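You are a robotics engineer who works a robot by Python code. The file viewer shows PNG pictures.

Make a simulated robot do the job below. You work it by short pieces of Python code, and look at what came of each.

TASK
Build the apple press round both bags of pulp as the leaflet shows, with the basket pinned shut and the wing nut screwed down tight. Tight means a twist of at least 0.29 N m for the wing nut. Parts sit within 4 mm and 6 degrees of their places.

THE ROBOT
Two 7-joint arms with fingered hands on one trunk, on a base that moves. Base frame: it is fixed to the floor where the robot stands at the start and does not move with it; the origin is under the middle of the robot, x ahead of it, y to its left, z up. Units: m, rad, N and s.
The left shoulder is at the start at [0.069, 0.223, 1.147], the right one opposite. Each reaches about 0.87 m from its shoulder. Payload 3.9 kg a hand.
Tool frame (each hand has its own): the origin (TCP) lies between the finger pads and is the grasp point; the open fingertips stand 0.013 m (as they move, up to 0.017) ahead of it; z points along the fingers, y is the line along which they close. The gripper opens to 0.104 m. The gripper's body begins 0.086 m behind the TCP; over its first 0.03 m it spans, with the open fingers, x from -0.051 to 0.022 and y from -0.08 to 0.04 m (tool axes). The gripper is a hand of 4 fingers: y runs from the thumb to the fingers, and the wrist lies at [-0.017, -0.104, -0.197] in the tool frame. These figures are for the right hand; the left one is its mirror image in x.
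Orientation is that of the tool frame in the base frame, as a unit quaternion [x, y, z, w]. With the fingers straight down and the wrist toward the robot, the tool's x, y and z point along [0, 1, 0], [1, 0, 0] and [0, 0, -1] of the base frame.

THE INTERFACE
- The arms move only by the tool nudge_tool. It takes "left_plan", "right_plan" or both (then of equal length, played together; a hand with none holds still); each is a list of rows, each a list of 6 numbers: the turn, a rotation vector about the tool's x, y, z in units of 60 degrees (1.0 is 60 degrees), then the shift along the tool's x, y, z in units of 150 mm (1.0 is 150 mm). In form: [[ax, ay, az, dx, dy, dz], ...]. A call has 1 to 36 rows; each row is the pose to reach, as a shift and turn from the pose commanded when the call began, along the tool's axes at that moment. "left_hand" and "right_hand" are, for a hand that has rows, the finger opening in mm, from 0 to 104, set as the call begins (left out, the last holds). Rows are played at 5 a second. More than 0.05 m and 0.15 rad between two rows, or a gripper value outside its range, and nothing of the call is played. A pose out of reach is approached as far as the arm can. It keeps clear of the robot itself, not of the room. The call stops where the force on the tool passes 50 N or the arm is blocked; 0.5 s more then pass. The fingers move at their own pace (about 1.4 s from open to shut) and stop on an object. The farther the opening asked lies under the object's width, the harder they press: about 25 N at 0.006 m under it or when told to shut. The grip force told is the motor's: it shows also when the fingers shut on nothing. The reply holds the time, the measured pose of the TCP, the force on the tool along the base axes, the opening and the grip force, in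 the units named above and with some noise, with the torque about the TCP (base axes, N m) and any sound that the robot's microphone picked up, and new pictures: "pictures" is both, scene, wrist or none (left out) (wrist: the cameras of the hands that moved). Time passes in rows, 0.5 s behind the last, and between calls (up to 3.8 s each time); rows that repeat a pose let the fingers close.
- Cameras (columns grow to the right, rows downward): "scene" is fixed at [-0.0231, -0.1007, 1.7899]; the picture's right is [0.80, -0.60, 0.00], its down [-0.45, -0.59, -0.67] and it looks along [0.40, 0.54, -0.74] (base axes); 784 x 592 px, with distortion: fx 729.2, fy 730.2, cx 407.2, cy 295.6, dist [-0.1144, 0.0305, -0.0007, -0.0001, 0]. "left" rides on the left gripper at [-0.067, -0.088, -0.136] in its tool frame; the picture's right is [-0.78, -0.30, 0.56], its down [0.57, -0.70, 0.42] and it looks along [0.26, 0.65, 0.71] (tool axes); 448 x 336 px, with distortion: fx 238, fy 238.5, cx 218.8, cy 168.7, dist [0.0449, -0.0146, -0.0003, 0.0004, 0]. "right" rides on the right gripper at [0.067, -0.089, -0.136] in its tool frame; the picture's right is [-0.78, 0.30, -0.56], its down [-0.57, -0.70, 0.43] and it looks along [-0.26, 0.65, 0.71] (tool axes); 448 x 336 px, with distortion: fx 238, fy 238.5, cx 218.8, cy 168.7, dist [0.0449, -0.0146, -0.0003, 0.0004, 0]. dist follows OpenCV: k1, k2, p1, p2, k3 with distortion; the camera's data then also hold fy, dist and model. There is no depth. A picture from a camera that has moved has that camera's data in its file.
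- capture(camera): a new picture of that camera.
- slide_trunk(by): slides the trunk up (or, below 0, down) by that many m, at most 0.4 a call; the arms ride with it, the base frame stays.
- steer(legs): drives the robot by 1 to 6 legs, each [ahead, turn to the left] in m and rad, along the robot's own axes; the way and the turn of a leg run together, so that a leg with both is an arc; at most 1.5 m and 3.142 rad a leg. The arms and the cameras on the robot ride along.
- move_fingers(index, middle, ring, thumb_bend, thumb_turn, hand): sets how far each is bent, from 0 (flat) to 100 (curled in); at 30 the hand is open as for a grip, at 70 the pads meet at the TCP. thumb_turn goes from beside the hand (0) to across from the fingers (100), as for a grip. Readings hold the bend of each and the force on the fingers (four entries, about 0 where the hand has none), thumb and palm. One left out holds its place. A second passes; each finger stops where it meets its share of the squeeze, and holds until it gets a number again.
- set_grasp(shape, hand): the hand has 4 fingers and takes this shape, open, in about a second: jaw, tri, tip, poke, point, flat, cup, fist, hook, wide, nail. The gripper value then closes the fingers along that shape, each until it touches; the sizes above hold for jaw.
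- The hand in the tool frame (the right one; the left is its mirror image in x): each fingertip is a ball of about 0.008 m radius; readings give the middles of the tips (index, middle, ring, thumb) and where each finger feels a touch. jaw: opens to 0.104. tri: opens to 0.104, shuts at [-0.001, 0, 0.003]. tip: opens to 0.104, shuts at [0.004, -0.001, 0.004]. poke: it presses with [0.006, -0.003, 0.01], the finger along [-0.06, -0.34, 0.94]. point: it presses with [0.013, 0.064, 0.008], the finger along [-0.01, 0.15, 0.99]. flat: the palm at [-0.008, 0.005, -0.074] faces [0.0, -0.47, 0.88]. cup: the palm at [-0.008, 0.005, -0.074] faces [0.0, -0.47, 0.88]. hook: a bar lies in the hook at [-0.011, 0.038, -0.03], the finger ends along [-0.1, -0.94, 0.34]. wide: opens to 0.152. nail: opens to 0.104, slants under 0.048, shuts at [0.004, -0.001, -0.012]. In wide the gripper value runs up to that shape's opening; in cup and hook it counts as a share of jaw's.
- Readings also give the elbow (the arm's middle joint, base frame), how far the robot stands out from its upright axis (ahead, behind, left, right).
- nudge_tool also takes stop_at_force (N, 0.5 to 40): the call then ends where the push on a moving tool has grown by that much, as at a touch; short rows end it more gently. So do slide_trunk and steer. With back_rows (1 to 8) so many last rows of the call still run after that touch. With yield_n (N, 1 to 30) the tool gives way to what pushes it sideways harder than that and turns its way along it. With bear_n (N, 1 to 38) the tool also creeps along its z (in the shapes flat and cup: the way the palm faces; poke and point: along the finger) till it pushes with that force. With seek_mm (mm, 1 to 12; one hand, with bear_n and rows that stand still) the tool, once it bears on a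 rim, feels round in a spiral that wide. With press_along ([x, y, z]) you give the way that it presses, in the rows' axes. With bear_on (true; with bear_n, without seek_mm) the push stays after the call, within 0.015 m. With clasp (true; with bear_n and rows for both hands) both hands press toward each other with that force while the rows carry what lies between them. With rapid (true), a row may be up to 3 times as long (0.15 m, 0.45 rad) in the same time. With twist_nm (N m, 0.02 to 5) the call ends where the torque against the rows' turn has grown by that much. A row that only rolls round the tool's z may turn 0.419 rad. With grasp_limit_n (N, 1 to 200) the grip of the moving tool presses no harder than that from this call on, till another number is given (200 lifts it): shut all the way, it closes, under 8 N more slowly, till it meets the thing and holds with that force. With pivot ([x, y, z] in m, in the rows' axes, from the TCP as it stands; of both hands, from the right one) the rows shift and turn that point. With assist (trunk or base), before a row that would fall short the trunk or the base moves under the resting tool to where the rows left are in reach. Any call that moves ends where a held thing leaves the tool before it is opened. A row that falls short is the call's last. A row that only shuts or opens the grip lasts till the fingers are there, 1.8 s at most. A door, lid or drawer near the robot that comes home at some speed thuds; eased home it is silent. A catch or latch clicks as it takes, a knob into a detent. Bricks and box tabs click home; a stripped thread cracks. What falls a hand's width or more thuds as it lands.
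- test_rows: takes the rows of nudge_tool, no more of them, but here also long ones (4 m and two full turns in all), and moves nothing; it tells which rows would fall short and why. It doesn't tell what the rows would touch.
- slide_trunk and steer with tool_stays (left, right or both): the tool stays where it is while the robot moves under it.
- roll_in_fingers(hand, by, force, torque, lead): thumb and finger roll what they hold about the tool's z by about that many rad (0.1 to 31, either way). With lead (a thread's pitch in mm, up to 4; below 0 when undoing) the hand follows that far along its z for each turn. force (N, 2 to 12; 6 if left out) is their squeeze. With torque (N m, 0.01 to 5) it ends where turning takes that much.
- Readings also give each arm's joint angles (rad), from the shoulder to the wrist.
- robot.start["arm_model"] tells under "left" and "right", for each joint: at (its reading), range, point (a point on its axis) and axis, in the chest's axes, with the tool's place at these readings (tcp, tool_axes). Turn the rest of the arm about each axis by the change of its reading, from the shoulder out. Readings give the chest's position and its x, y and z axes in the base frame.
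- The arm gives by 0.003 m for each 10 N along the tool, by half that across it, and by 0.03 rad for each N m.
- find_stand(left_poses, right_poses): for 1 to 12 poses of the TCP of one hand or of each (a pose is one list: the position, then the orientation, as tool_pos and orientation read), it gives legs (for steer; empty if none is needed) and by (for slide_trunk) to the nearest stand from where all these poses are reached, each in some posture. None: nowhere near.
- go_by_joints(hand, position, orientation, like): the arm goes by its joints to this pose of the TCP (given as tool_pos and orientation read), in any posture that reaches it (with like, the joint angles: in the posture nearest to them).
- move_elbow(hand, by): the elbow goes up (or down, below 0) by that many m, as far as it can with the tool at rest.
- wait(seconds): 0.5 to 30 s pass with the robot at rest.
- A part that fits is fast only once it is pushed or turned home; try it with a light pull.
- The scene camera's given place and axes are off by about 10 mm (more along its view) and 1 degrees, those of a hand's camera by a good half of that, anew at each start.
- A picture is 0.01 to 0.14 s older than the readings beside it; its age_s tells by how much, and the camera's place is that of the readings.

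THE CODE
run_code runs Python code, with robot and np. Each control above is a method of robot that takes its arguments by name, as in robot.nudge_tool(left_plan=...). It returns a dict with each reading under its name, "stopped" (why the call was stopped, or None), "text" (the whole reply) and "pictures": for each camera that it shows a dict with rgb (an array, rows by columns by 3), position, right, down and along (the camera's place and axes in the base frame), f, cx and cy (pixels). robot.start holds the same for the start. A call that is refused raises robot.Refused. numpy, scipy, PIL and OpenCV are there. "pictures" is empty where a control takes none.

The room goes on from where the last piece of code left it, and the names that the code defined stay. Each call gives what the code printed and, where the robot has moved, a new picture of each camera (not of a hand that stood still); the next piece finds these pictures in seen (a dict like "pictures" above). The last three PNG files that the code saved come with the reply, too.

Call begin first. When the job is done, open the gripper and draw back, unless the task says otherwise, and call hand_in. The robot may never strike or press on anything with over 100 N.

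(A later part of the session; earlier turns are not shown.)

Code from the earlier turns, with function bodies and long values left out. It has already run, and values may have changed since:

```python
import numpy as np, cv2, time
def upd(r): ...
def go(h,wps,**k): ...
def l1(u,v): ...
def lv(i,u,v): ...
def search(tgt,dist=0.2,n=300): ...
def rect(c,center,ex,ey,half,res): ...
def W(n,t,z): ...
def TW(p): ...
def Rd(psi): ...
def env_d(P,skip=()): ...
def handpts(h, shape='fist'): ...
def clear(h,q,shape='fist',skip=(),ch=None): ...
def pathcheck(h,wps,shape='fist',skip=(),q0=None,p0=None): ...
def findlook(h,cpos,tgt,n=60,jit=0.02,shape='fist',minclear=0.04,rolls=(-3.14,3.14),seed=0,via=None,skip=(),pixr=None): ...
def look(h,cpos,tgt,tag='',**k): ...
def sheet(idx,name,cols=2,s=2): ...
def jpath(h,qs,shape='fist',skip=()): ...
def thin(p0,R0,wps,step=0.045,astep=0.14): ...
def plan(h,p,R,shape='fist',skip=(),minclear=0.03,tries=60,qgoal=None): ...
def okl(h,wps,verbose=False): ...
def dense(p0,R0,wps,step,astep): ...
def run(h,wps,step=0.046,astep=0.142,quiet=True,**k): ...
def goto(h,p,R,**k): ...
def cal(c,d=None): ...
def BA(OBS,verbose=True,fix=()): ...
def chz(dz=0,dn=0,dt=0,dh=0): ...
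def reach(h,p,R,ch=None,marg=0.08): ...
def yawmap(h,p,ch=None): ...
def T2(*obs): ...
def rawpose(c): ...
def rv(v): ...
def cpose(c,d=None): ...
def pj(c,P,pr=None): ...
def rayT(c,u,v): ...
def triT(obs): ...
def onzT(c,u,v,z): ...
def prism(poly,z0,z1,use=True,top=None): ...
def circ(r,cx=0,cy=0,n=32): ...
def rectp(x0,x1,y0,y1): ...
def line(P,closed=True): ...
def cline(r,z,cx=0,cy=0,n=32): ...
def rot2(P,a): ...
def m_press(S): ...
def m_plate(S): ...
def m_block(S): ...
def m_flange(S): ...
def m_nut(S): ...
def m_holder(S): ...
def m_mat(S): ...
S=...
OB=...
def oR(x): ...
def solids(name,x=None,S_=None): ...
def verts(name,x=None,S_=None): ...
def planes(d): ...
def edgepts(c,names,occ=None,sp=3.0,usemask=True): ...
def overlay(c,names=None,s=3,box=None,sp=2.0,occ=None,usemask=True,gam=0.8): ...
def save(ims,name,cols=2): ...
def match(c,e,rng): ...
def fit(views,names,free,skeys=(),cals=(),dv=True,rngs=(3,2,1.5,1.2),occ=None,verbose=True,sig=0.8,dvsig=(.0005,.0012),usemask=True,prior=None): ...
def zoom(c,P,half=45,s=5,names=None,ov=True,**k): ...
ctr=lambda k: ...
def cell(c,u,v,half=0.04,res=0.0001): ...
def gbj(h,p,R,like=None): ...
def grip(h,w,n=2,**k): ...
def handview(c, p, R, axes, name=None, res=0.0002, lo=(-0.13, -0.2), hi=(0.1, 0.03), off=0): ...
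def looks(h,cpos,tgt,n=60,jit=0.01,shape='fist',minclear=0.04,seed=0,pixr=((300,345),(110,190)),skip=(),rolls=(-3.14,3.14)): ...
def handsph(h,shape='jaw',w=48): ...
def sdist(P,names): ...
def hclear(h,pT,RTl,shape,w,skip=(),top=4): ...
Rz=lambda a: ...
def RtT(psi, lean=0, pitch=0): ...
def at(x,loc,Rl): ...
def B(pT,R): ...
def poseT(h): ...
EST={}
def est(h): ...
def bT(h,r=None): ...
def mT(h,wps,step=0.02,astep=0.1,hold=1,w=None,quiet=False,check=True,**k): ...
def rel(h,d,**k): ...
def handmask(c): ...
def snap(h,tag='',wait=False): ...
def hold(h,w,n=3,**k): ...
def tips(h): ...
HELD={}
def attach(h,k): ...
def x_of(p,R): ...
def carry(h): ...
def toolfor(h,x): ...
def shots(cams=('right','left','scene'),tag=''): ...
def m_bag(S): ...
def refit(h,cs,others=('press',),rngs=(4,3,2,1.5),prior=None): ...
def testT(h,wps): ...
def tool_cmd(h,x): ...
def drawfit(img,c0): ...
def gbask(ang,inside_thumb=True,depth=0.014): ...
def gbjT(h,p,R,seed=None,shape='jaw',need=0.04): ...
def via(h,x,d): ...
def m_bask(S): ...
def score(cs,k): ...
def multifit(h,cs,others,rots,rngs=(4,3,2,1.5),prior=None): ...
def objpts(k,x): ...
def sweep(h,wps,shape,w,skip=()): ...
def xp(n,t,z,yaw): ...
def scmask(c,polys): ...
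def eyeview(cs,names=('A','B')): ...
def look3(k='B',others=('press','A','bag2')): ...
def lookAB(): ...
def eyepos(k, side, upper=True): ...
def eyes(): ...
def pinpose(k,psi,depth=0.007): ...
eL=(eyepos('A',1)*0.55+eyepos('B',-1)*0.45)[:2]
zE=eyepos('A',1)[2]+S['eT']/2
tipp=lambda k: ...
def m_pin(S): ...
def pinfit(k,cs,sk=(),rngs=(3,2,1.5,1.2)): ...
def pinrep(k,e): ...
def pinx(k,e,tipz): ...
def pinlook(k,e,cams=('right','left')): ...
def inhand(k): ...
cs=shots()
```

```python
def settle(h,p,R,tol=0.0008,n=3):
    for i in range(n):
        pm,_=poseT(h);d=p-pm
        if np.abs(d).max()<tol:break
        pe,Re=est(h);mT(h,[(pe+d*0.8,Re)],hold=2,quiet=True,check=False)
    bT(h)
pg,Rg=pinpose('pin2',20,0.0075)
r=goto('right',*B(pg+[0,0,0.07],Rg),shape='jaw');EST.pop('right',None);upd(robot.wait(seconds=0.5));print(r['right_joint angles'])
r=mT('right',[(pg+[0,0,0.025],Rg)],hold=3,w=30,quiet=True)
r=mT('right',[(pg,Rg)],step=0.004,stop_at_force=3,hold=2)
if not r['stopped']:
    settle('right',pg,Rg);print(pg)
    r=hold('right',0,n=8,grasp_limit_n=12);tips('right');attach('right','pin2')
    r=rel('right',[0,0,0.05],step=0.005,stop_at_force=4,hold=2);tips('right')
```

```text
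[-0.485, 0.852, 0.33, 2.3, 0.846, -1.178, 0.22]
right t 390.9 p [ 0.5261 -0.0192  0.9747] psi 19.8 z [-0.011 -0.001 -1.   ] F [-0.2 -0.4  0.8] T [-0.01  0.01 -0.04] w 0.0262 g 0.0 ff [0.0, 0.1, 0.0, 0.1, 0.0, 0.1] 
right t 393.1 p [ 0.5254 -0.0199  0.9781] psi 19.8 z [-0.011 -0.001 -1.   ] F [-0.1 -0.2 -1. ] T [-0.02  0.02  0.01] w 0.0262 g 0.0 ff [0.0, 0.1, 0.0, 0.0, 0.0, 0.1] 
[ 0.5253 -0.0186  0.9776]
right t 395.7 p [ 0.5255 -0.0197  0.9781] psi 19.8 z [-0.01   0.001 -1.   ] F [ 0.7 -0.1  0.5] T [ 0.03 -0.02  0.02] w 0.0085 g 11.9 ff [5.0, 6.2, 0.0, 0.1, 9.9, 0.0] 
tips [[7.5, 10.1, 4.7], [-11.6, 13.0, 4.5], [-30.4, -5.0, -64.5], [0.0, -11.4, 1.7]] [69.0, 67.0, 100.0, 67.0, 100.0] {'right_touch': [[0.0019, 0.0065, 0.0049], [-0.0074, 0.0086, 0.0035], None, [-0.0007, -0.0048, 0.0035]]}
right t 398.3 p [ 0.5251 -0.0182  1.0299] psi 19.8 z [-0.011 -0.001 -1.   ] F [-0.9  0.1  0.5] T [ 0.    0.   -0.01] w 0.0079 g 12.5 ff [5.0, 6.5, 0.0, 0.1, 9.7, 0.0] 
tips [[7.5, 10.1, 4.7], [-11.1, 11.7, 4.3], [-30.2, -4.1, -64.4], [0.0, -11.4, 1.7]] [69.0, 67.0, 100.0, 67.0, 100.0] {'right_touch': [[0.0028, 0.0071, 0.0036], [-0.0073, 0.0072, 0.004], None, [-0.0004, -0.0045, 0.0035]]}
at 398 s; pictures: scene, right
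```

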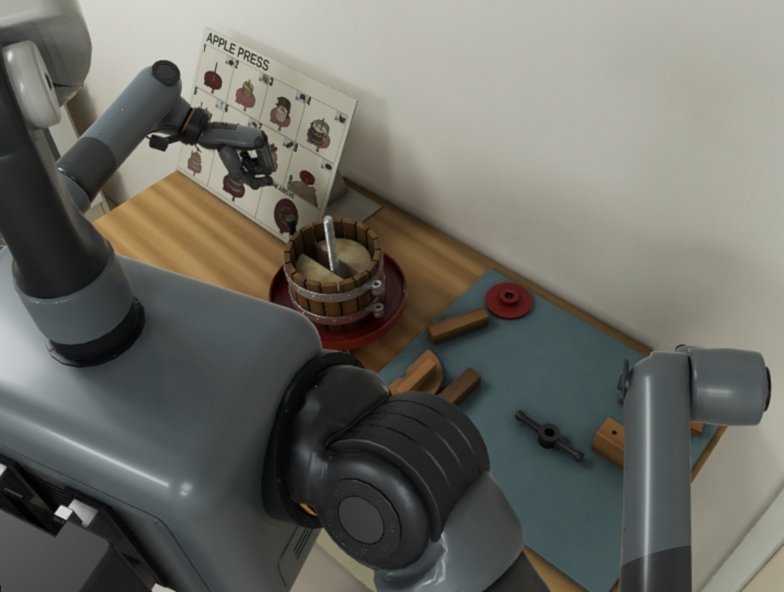

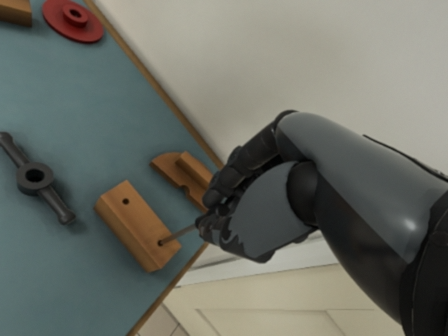

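```python
eR=(eyepos('A',-1)*0.45+eyepos('B',1)*0.55)[:2];print(eR)
wps=[(np.array([0.525,0.0,1.11]),RtT(20)),(np.array([0.48,0.3,1.135]),RtT(10)),(np.array([eR[0],eR[1]-0.004,1.128]),RtT(0))]
sweep('right',wps[1:],'tri',14);testT('right',wps+[(np.array([eR[0],eR[1],1.02]),RtT(0))])
r=mT('right',wps,step=0.025,hold=3);print(r['right_joint angles'],TW(r['right_elbow']))
carry('right');cs=shots()
save([zoom(c,[*eR,zE+0.02],*((45,6) if c['cam']=='right' else (60,5) if c['cam']=='left' else (30,10)),names=['pin2'],usemask=False) for c in cs],'a.png',3)
```

```text
[0.4663 0.4348]
part (0.0102, 'hold', [0.524, -0.01, 1.032]) hand (73.0, 'press', [7.0, 15.0, 4.0])
18 every row is in reach
right t 403.8 p [0.4639 0.4312 1.1271] psi 0.2 z [-0.003 -0.005 -1.   ] F [ 0.2 -0.6 -0.5] T [ 0.   -0.04 -0.03] w 0.0083 g 11.7 ff [5.3, 8.4, 0.1, 0.1, 10.6, 0.1] 
[0.873, 0.394, -1.007, 2.018, 0.337, -2.014, 1.576] [0.3786 0.0931 1.1861]
at 404 s; pictures: scene, right, a.png
```

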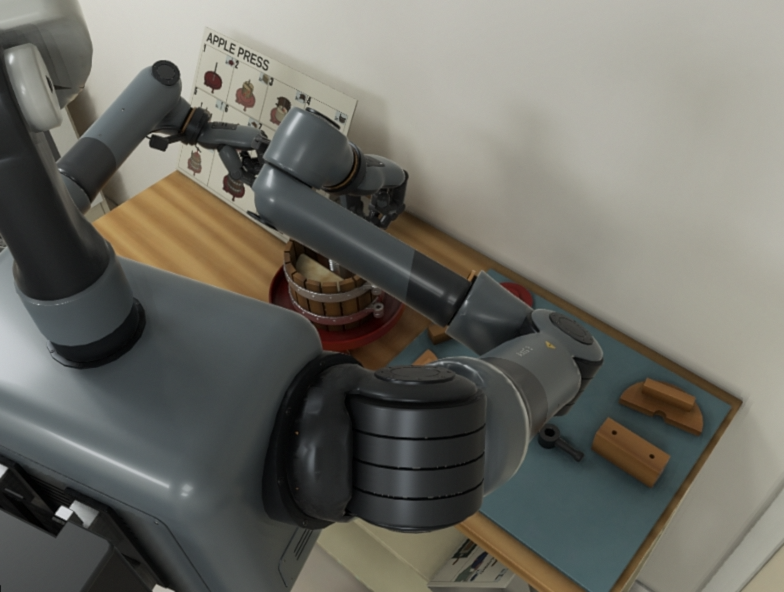

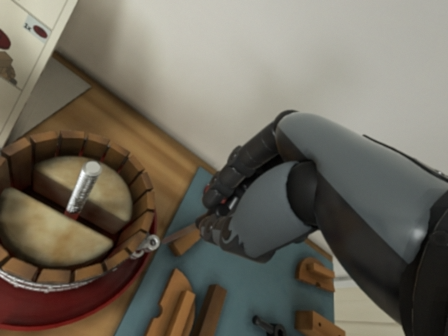

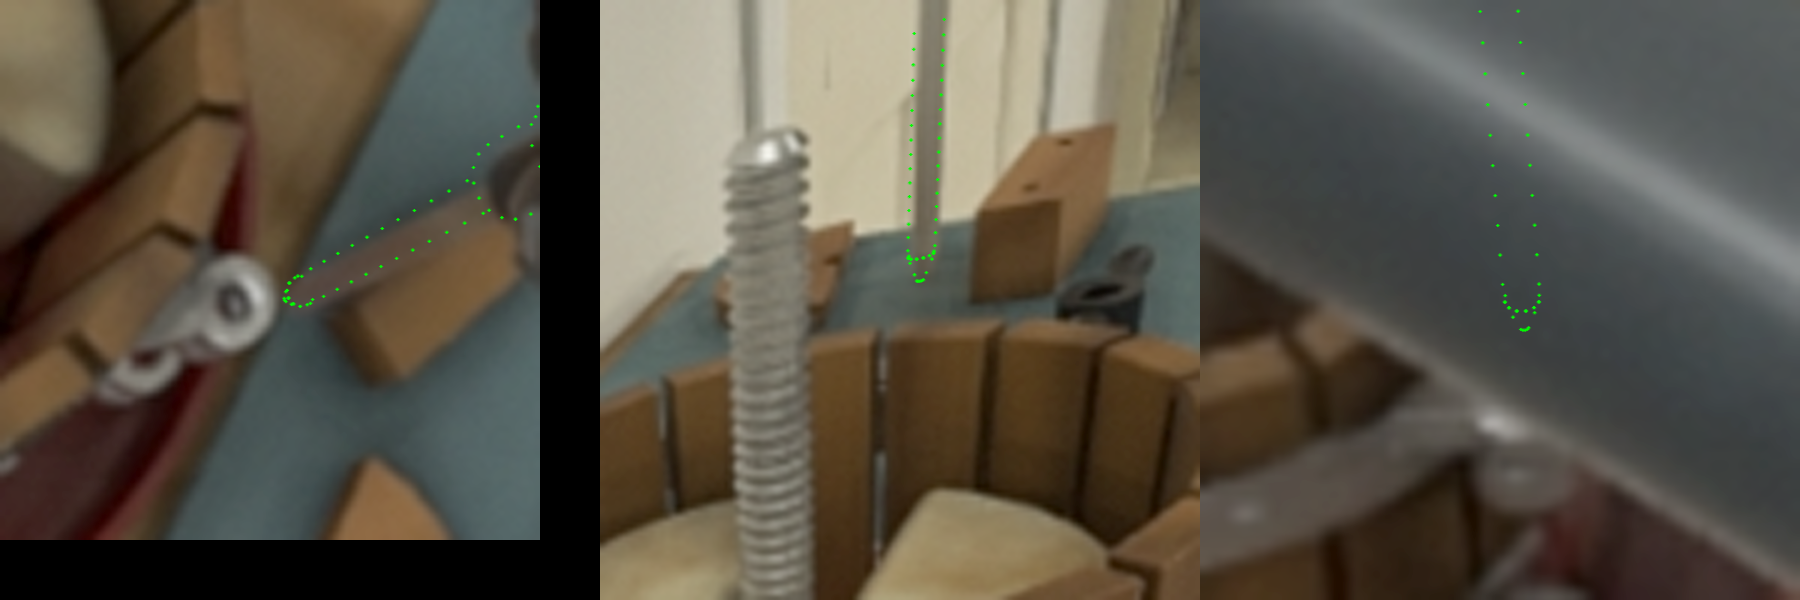

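```python
import inspect
pinfit('pin2',cs[:2]); pinrep('pin2',eR)
save([zoom(c,[*eR,zE+0.02],*((60,6) if c['cam']=='right' else (70,5)),names=['pin2','A','B'],usemask=False) for c in cs[:2]],'a.png',2)
print(poseT('right')[0], tipp('pin2'))
```

```text
n 2883 median|e| 0.34
  pin2 [0.466  0.4276 1.1308] [-19.7   1.4   0.9] sd [0.57, 0.49, 0.63, 0.44, 0.4]
tip rel eye [-2.  -4.3 20.1] axis at eye [-2.3 -3.8] lean deg [ 0.9 -1.4]
[0.4639 0.431  1.1272] [0.4642 0.4304 1.0191]
at 404 s; pictures: a.png
```

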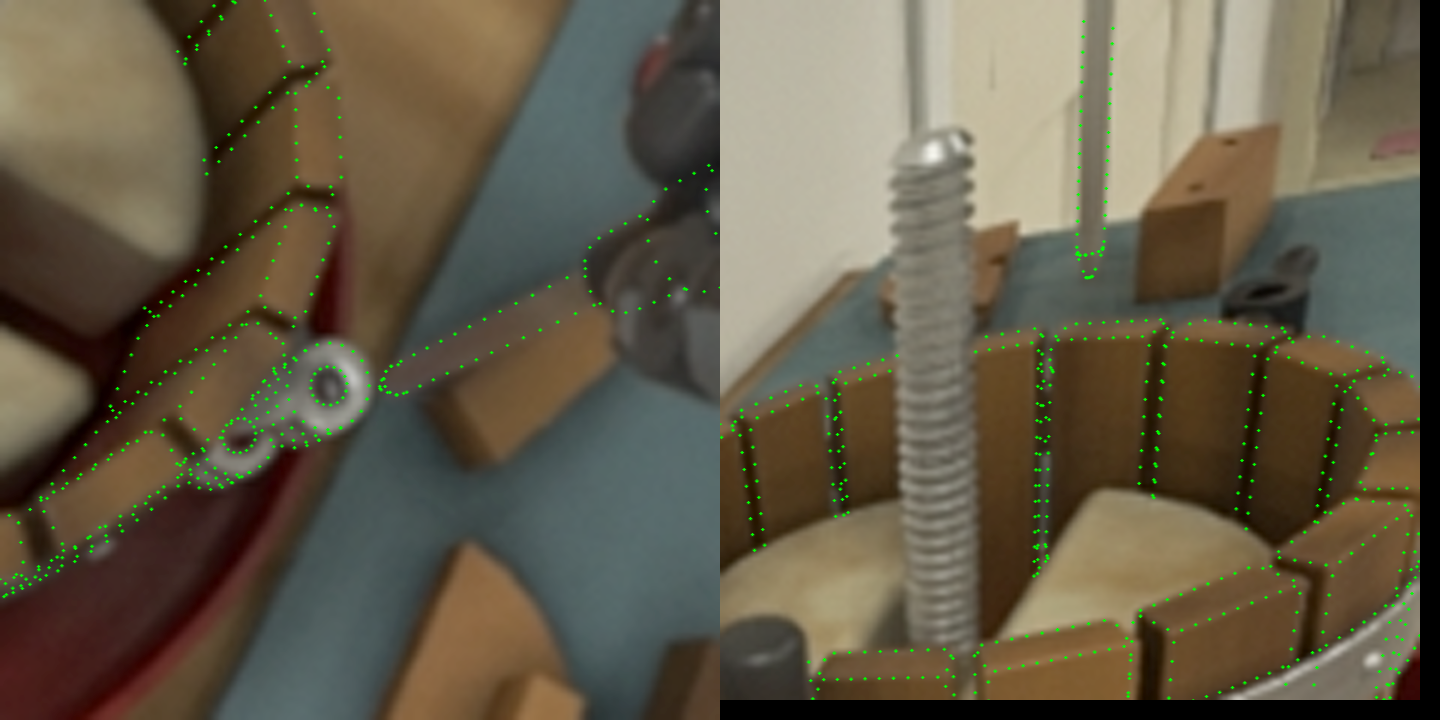

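```python
r=mT('right',[tool_cmd('right',pinx('pin2',eR,zE+0.004))],step=0.002,hold=3,stop_at_force=2.5)
cs=pinlook('pin2',eR)
```

```text
right t 406.8 p [0.4667 0.4391 1.111 ] psi 0.2 z [ 0.016 -0.023 -1.   ] F [-0.3 -0.  -0.2] T [0.02 0.02 0.03] w 0.0077 g 12.1 ff [4.9, 8.2, 0.0, 0.1, 10.1, 0.0] 
n 2879 median|e| 0.34
  pin2 [0.4678 0.436  1.1147] [-19.7   0.8  -0.2] sd [0.46, 0.47, 0.67, 0.41, 0.38]
tip rel eye [1.8 2.7 3.9] axis at eye [1.9 2.7] lean deg [-0.2 -0.8]
at 407 s; pictures: scene, right, a.png
```

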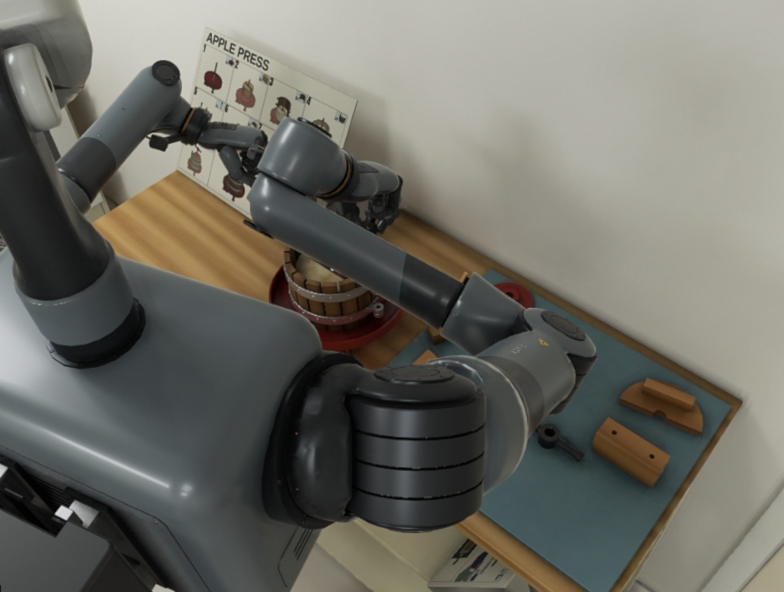

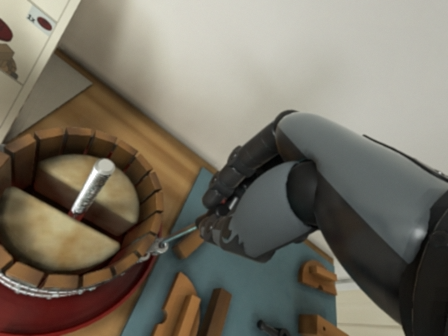

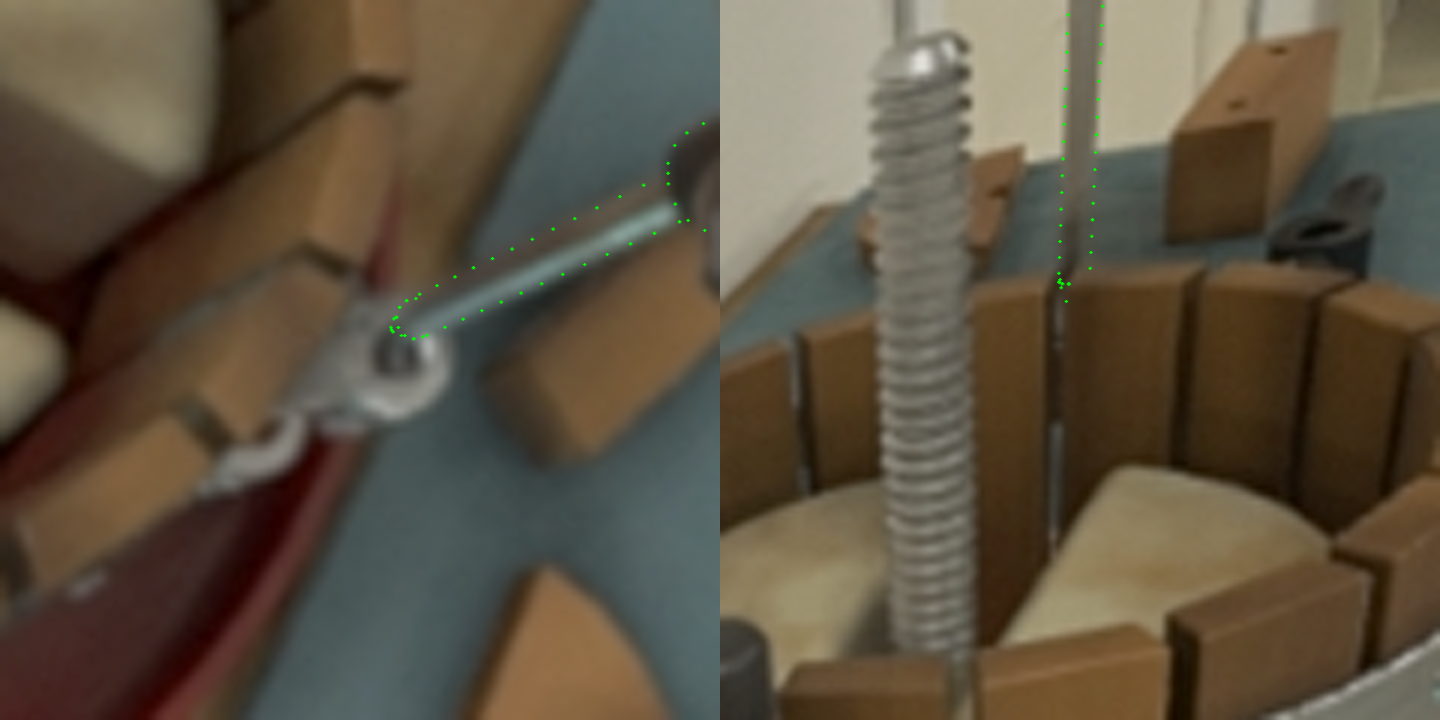

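```python
r=mT('right',[tool_cmd('right',pinx('pin2',eR,zE+0.003))],step=0.002,hold=4,stop_at_force=2.5)
cs=pinlook('pin2',eR)
```

```text
right t 408.7 p [0.4647 0.4383 1.1098] psi 0.2 z [ 0.01  -0.041 -0.999] F [0.7 0.9 0. ] T [-0.02  0.01  0.02] w 0.0077 g 12.2 ff [4.9, 8.3, 0.0, 0.0, 10.0, 0.1] 
n 2892 median|e| 0.36
  pin2 [0.4663 0.4344 1.1135] [-19.7  -0.3   0.2] sd [0.47, 0.49, 0.69, 0.45, 0.4]
tip rel eye [-0.3 -1.   2.8] axis at eye [-0.4 -1. ] lean deg [0.2 0.3]
at 409 s; pictures: scene, a.png
```

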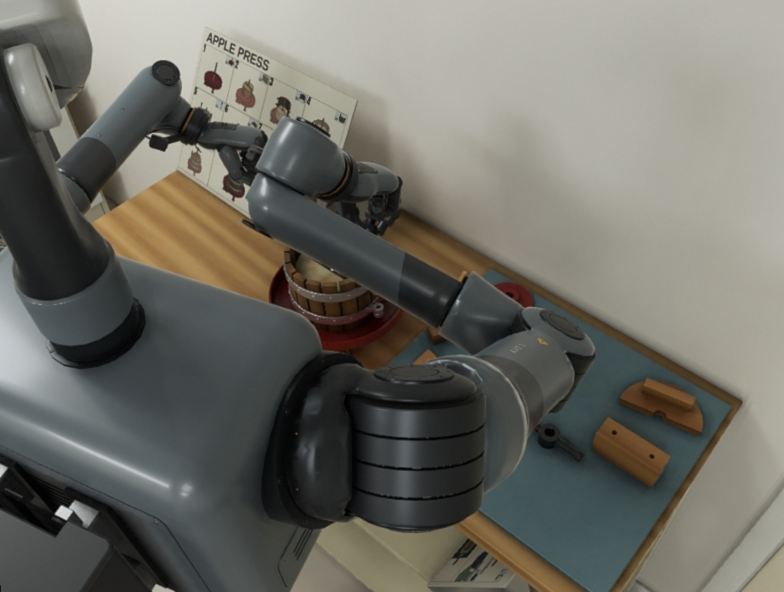

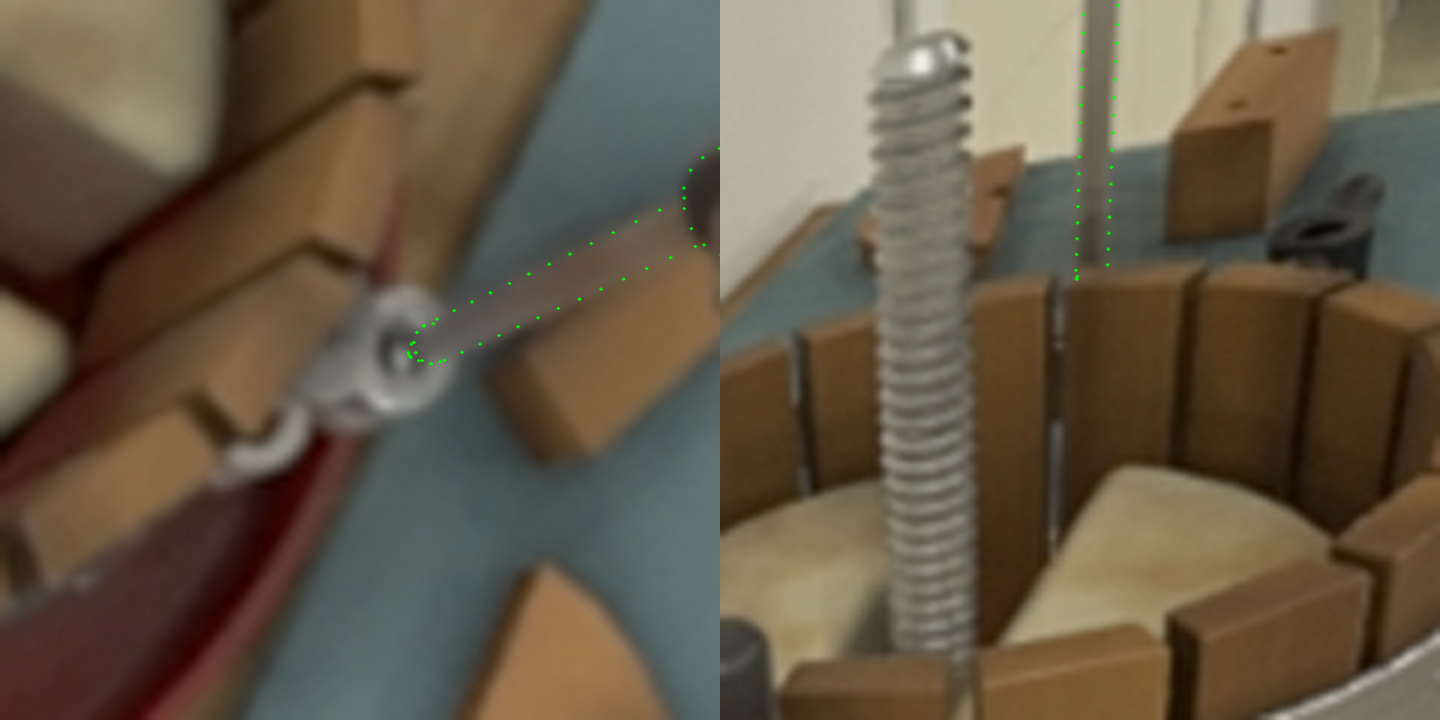

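```python
r=rel('right',[0,0.0003,-0.028],step=0.002,hold=2,stop_at_force=3)
cs=pinlook('pin2',eR)
```

```text
right t 412.8 p [0.4642 0.4381 1.0826] psi 0.2 z [ 0.01  -0.041 -0.999] F [-0.2 -0.3 -0.5] T [-0.01 -0.02 -0.01] w 0.0085 g 7.9 ff [4.0, 6.5, 0.0, 0.0, 7.3, 0.1] 
n 2940 median|e| 0.38
  pin2 [0.465  0.4346 1.086 ] [-19.7   0.   -0.4] sd [0.4, 0.47, 0.43, 0.69, 0.54]
tip rel eye [ -0.5  -0.1 -24.8] axis at eye [-0.7 -0.2] lean deg [-0.4 -0. ]
at 413 s; pictures: scene, right, a.png
```

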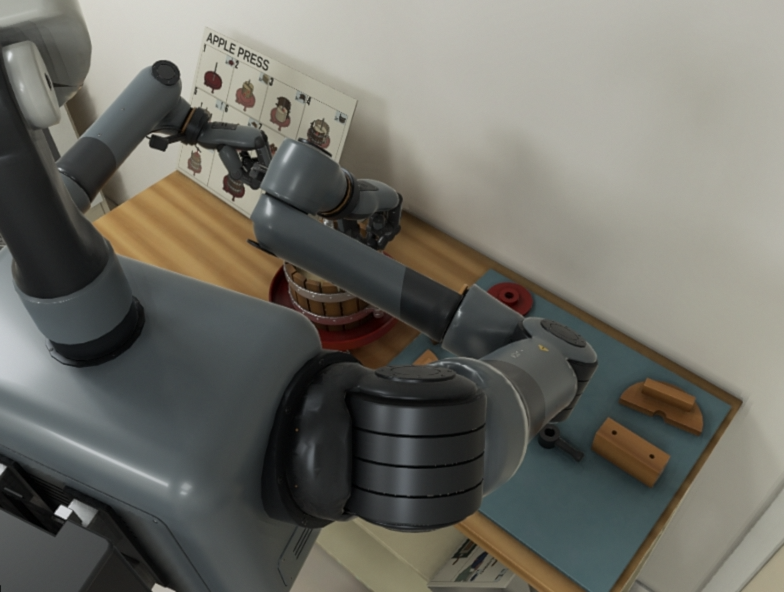

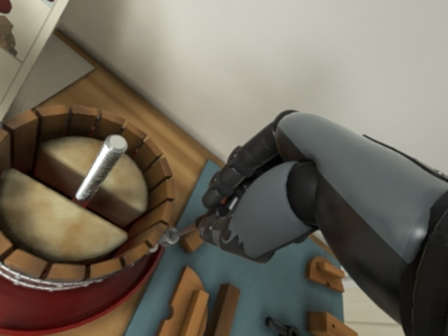

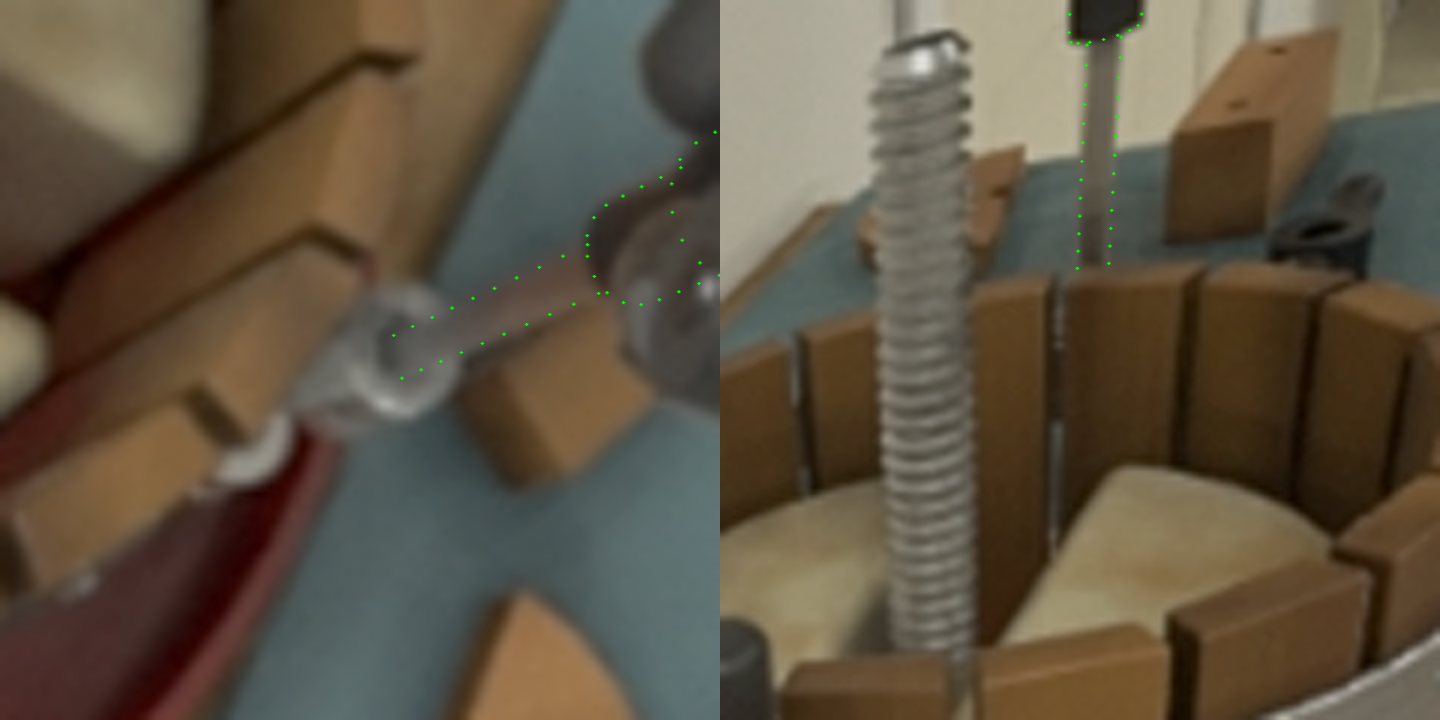

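```python
r=rel('right',[0.0005,0.0,-0.023],step=0.002,hold=2,stop_at_force=3)
if not r['stopped']:
    cs=pinlook('pin2',eR)
print(hclear('right',[0.4645,0.438,1.0275],poseT('right')[1],'tri',0.012,['pin2'],None) if False else '')
```

```text
right t 416.4 p [0.4644 0.4386 1.0604] psi 0.2 z [ 0.01  -0.041 -0.999] F [0.3 0.5 0. ] T [0.02 0.01 0.05] w 0.0067 g 8.2 ff [3.5, 6.3, 0.0, 0.0, 7.3, 0.1] 
n 2959 median|e| 0.38
  pin2 [0.466  0.4348 1.0637] [-19.7  -0.4  -0.4] sd [0.42, 0.52, 0.41, 0.76, 0.57]
tip rel eye [  0.5  -0.7 -47.1] axis at eye [ 0.2 -0.4] lean deg [-0.4  0.4]

at 417 s; pictures: scene, right, a.png
```

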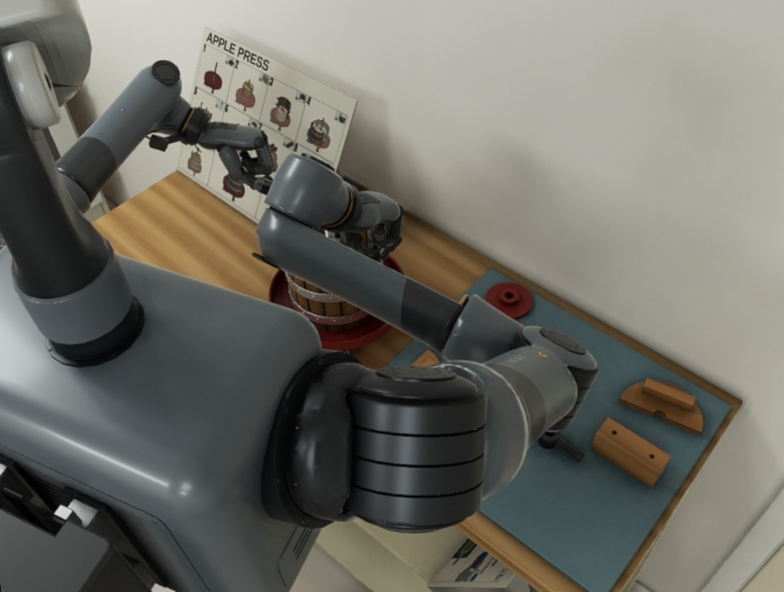

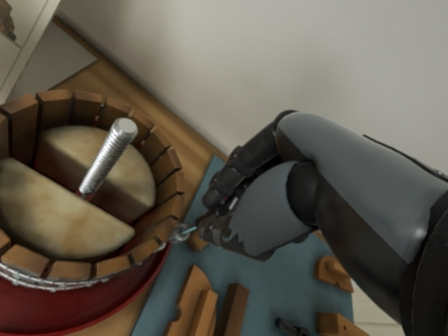

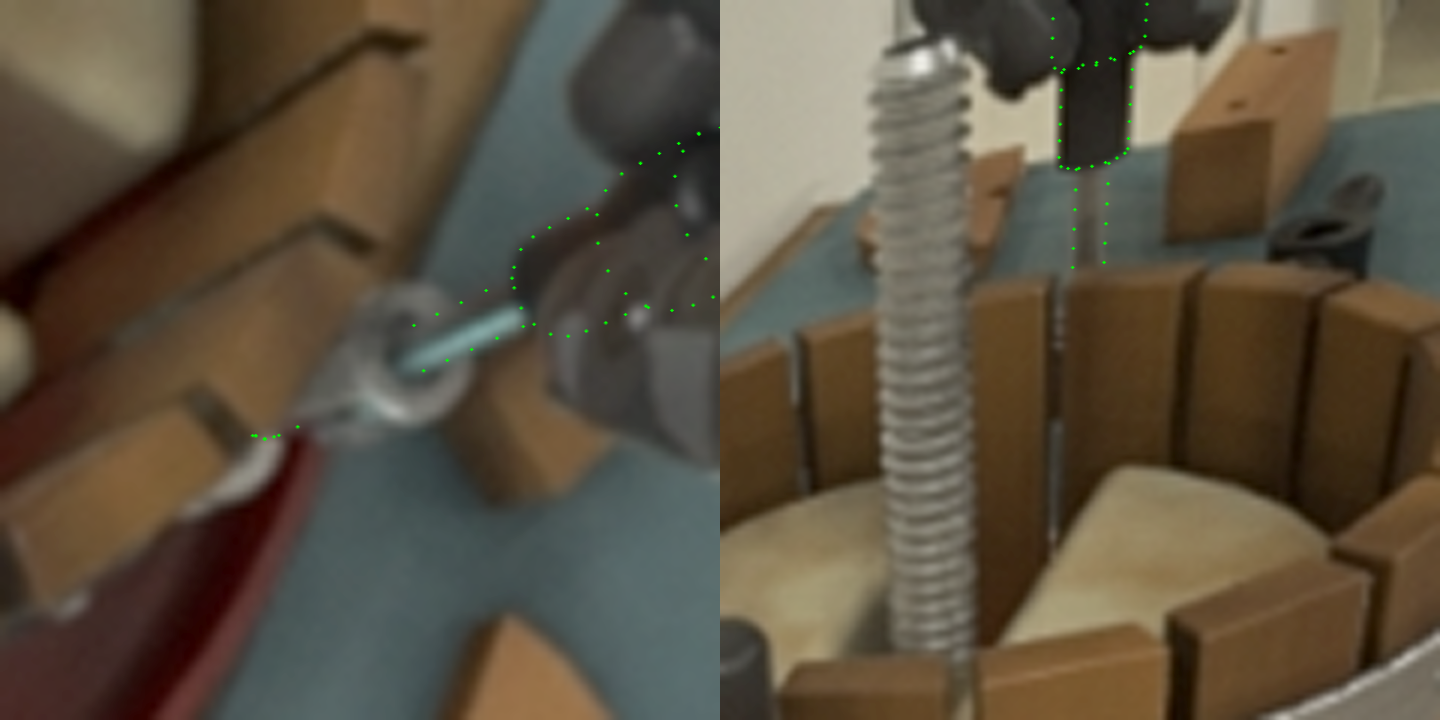

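```python
r=rel('right',[0.0,0.0,-0.030],step=0.002,hold=2,stop_at_force=3)
cs=pinlook('pin2',eR)
p,R=poseT('right')
for w in (0.012,0.02,0.026): print(w,hclear('right',p,R,'tri',w,['pin2']))
```

```text
right t 420.6 p [0.4641 0.4385 1.0287] psi 0.2 z [ 0.01  -0.041 -0.999] F [-0.2  0.1 -0.1] T [0.03 0.01 0.04] w 0.0058 g 8.1 ff [3.3, 6.7, 0.0, 0.0, 7.1, 0.0] 
n 2958 median|e| 0.39
  pin2 [0.4656 0.4343 1.0324] [-19.7  -1.4  -0.3] sd [0.84, 0.76, 0.58, 1.49, 1.92]
tip rel eye [ -0.   -3.1 -78.3] axis at eye [-0.4 -1.3] lean deg [-0.3  1.4]
0.012 [(1.1, 'A', [7.0, 8.0, 4.0]), (1.2, 'B', [7.0, 8.0, 4.0]), (33.8, 'bag2', [7.0, 8.0, 4.0]), (34.0, 'bag1', [7.0, 8.0, 4.0])]
0.02 [(1.1, 'A', [7.0, 8.0, 4.0]), (1.2, 'B', [7.0, 8.0, 4.0]), (33.8, 'bag2', [7.0, 8.0, 4.0]), (34.0, 'bag1', [7.0, 8.0, 4.0])]
0.026 [(1.1, 'A', [7.0, 8.0, 4.0]), (1.2, 'B', [7.0, 8.0, 4.0]), (33.8, 'bag2', [7.0, 8.0, 4.0]), (34.0, 'bag1', [7.0, 8.0, 4.0])]
at 421 s; pictures: scene, right, a.png
```

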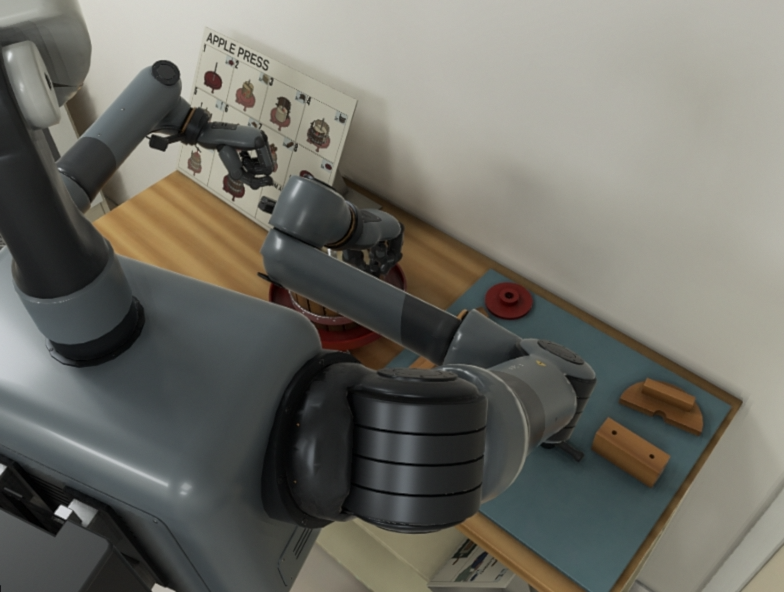

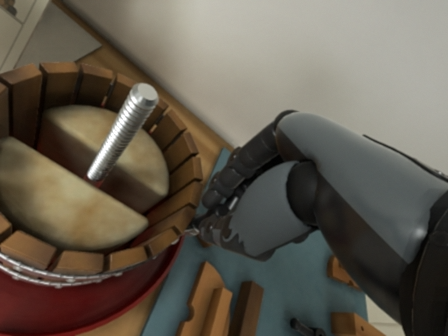

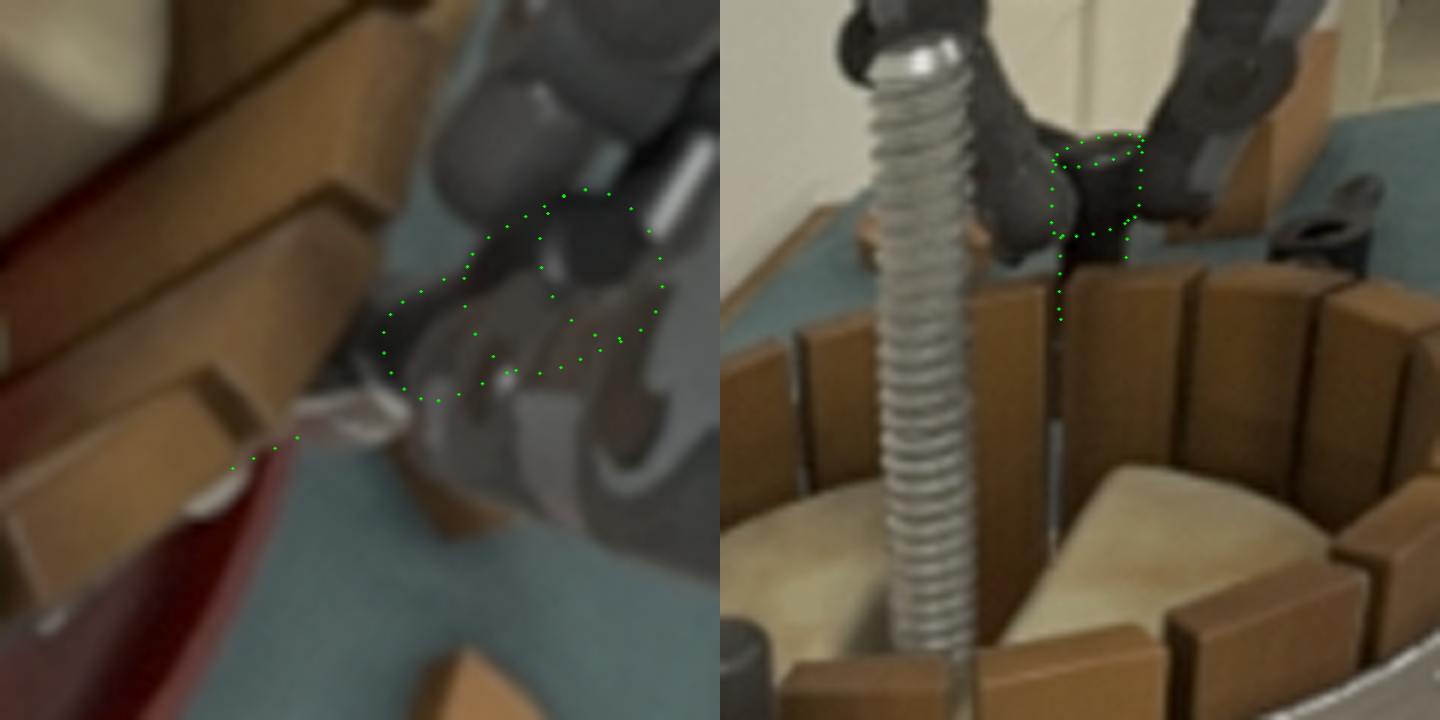

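```python
r=hold('right',22,4);bT('right',r)
HELD.pop('right',None)
r=rel('right',[0,-0.001,0.03],step=0.004,hold=1,stop_at_force=6)
r=rel('right',[0,-0.02,0.04],step=0.01,hold=2)
cs=shots(('right','left'))
fit(cs,['pin2','A','B','press'],{'pin2':(0,1,2)},(),rngs=(3,2,1.5,1.2),prior=[.002,.002,.003,.1,.05,.05])
save([zoom(c,[*eR,zE],*((60,6) if c['cam']=='right' else (70,5)),names=['pin2','A','B'],usemask=False) for c in cs[:2]],'a.png',2)
```

```text
right t 422.9 p [0.4641 0.4385 1.0289] psi 0.2 z [ 0.01  -0.041 -0.999] F [-0.2  0.6 -0.8] T [-0.    0.03  0.02] w 0.021 g 0.1 ff [0.0, 0.1, 0.0, 0.0, 0.0, 0.0] 
right t 422.9 p [0.4641 0.4385 1.0289] psi 0.2 z [ 0.01  -0.041 -0.999] F [-0.2  0.6 -0.8] T [-0.    0.03  0.02] w 0.021 g 0.1 ff [0.0, 0.1, 0.0, 0.0, 0.0, 0.0] 
right t 424.9 p [0.4641 0.4365 1.0585] psi 0.2 z [ 0.01  -0.041 -0.999] F [-0.2 -0.2  0.5] T [-0.    0.03 -0.01] w 0.021 g 0.0 ff [0.1, 0.1, 0.0, 0.0, 0.0, 0.0] 
right t 426.5 p [0.4634 0.417  1.0998] psi 0.2 z [ 0.01  -0.041 -0.999] F [ 0.4 -0.4 -0.6] T [ 0.02  0.02 -0.03] w 0.021 g 0.0 ff [0.0, 0.0, 0.0, 0.0, 0.0, 0.0] 
n 2825 median|e| 0.37
  pin2 [0.4657 0.4342 1.0316] [-19.7  -1.4  -0.3] sd [0.24, 0.33, 0.42]
at 427 s; pictures: scene, right, a.png
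```

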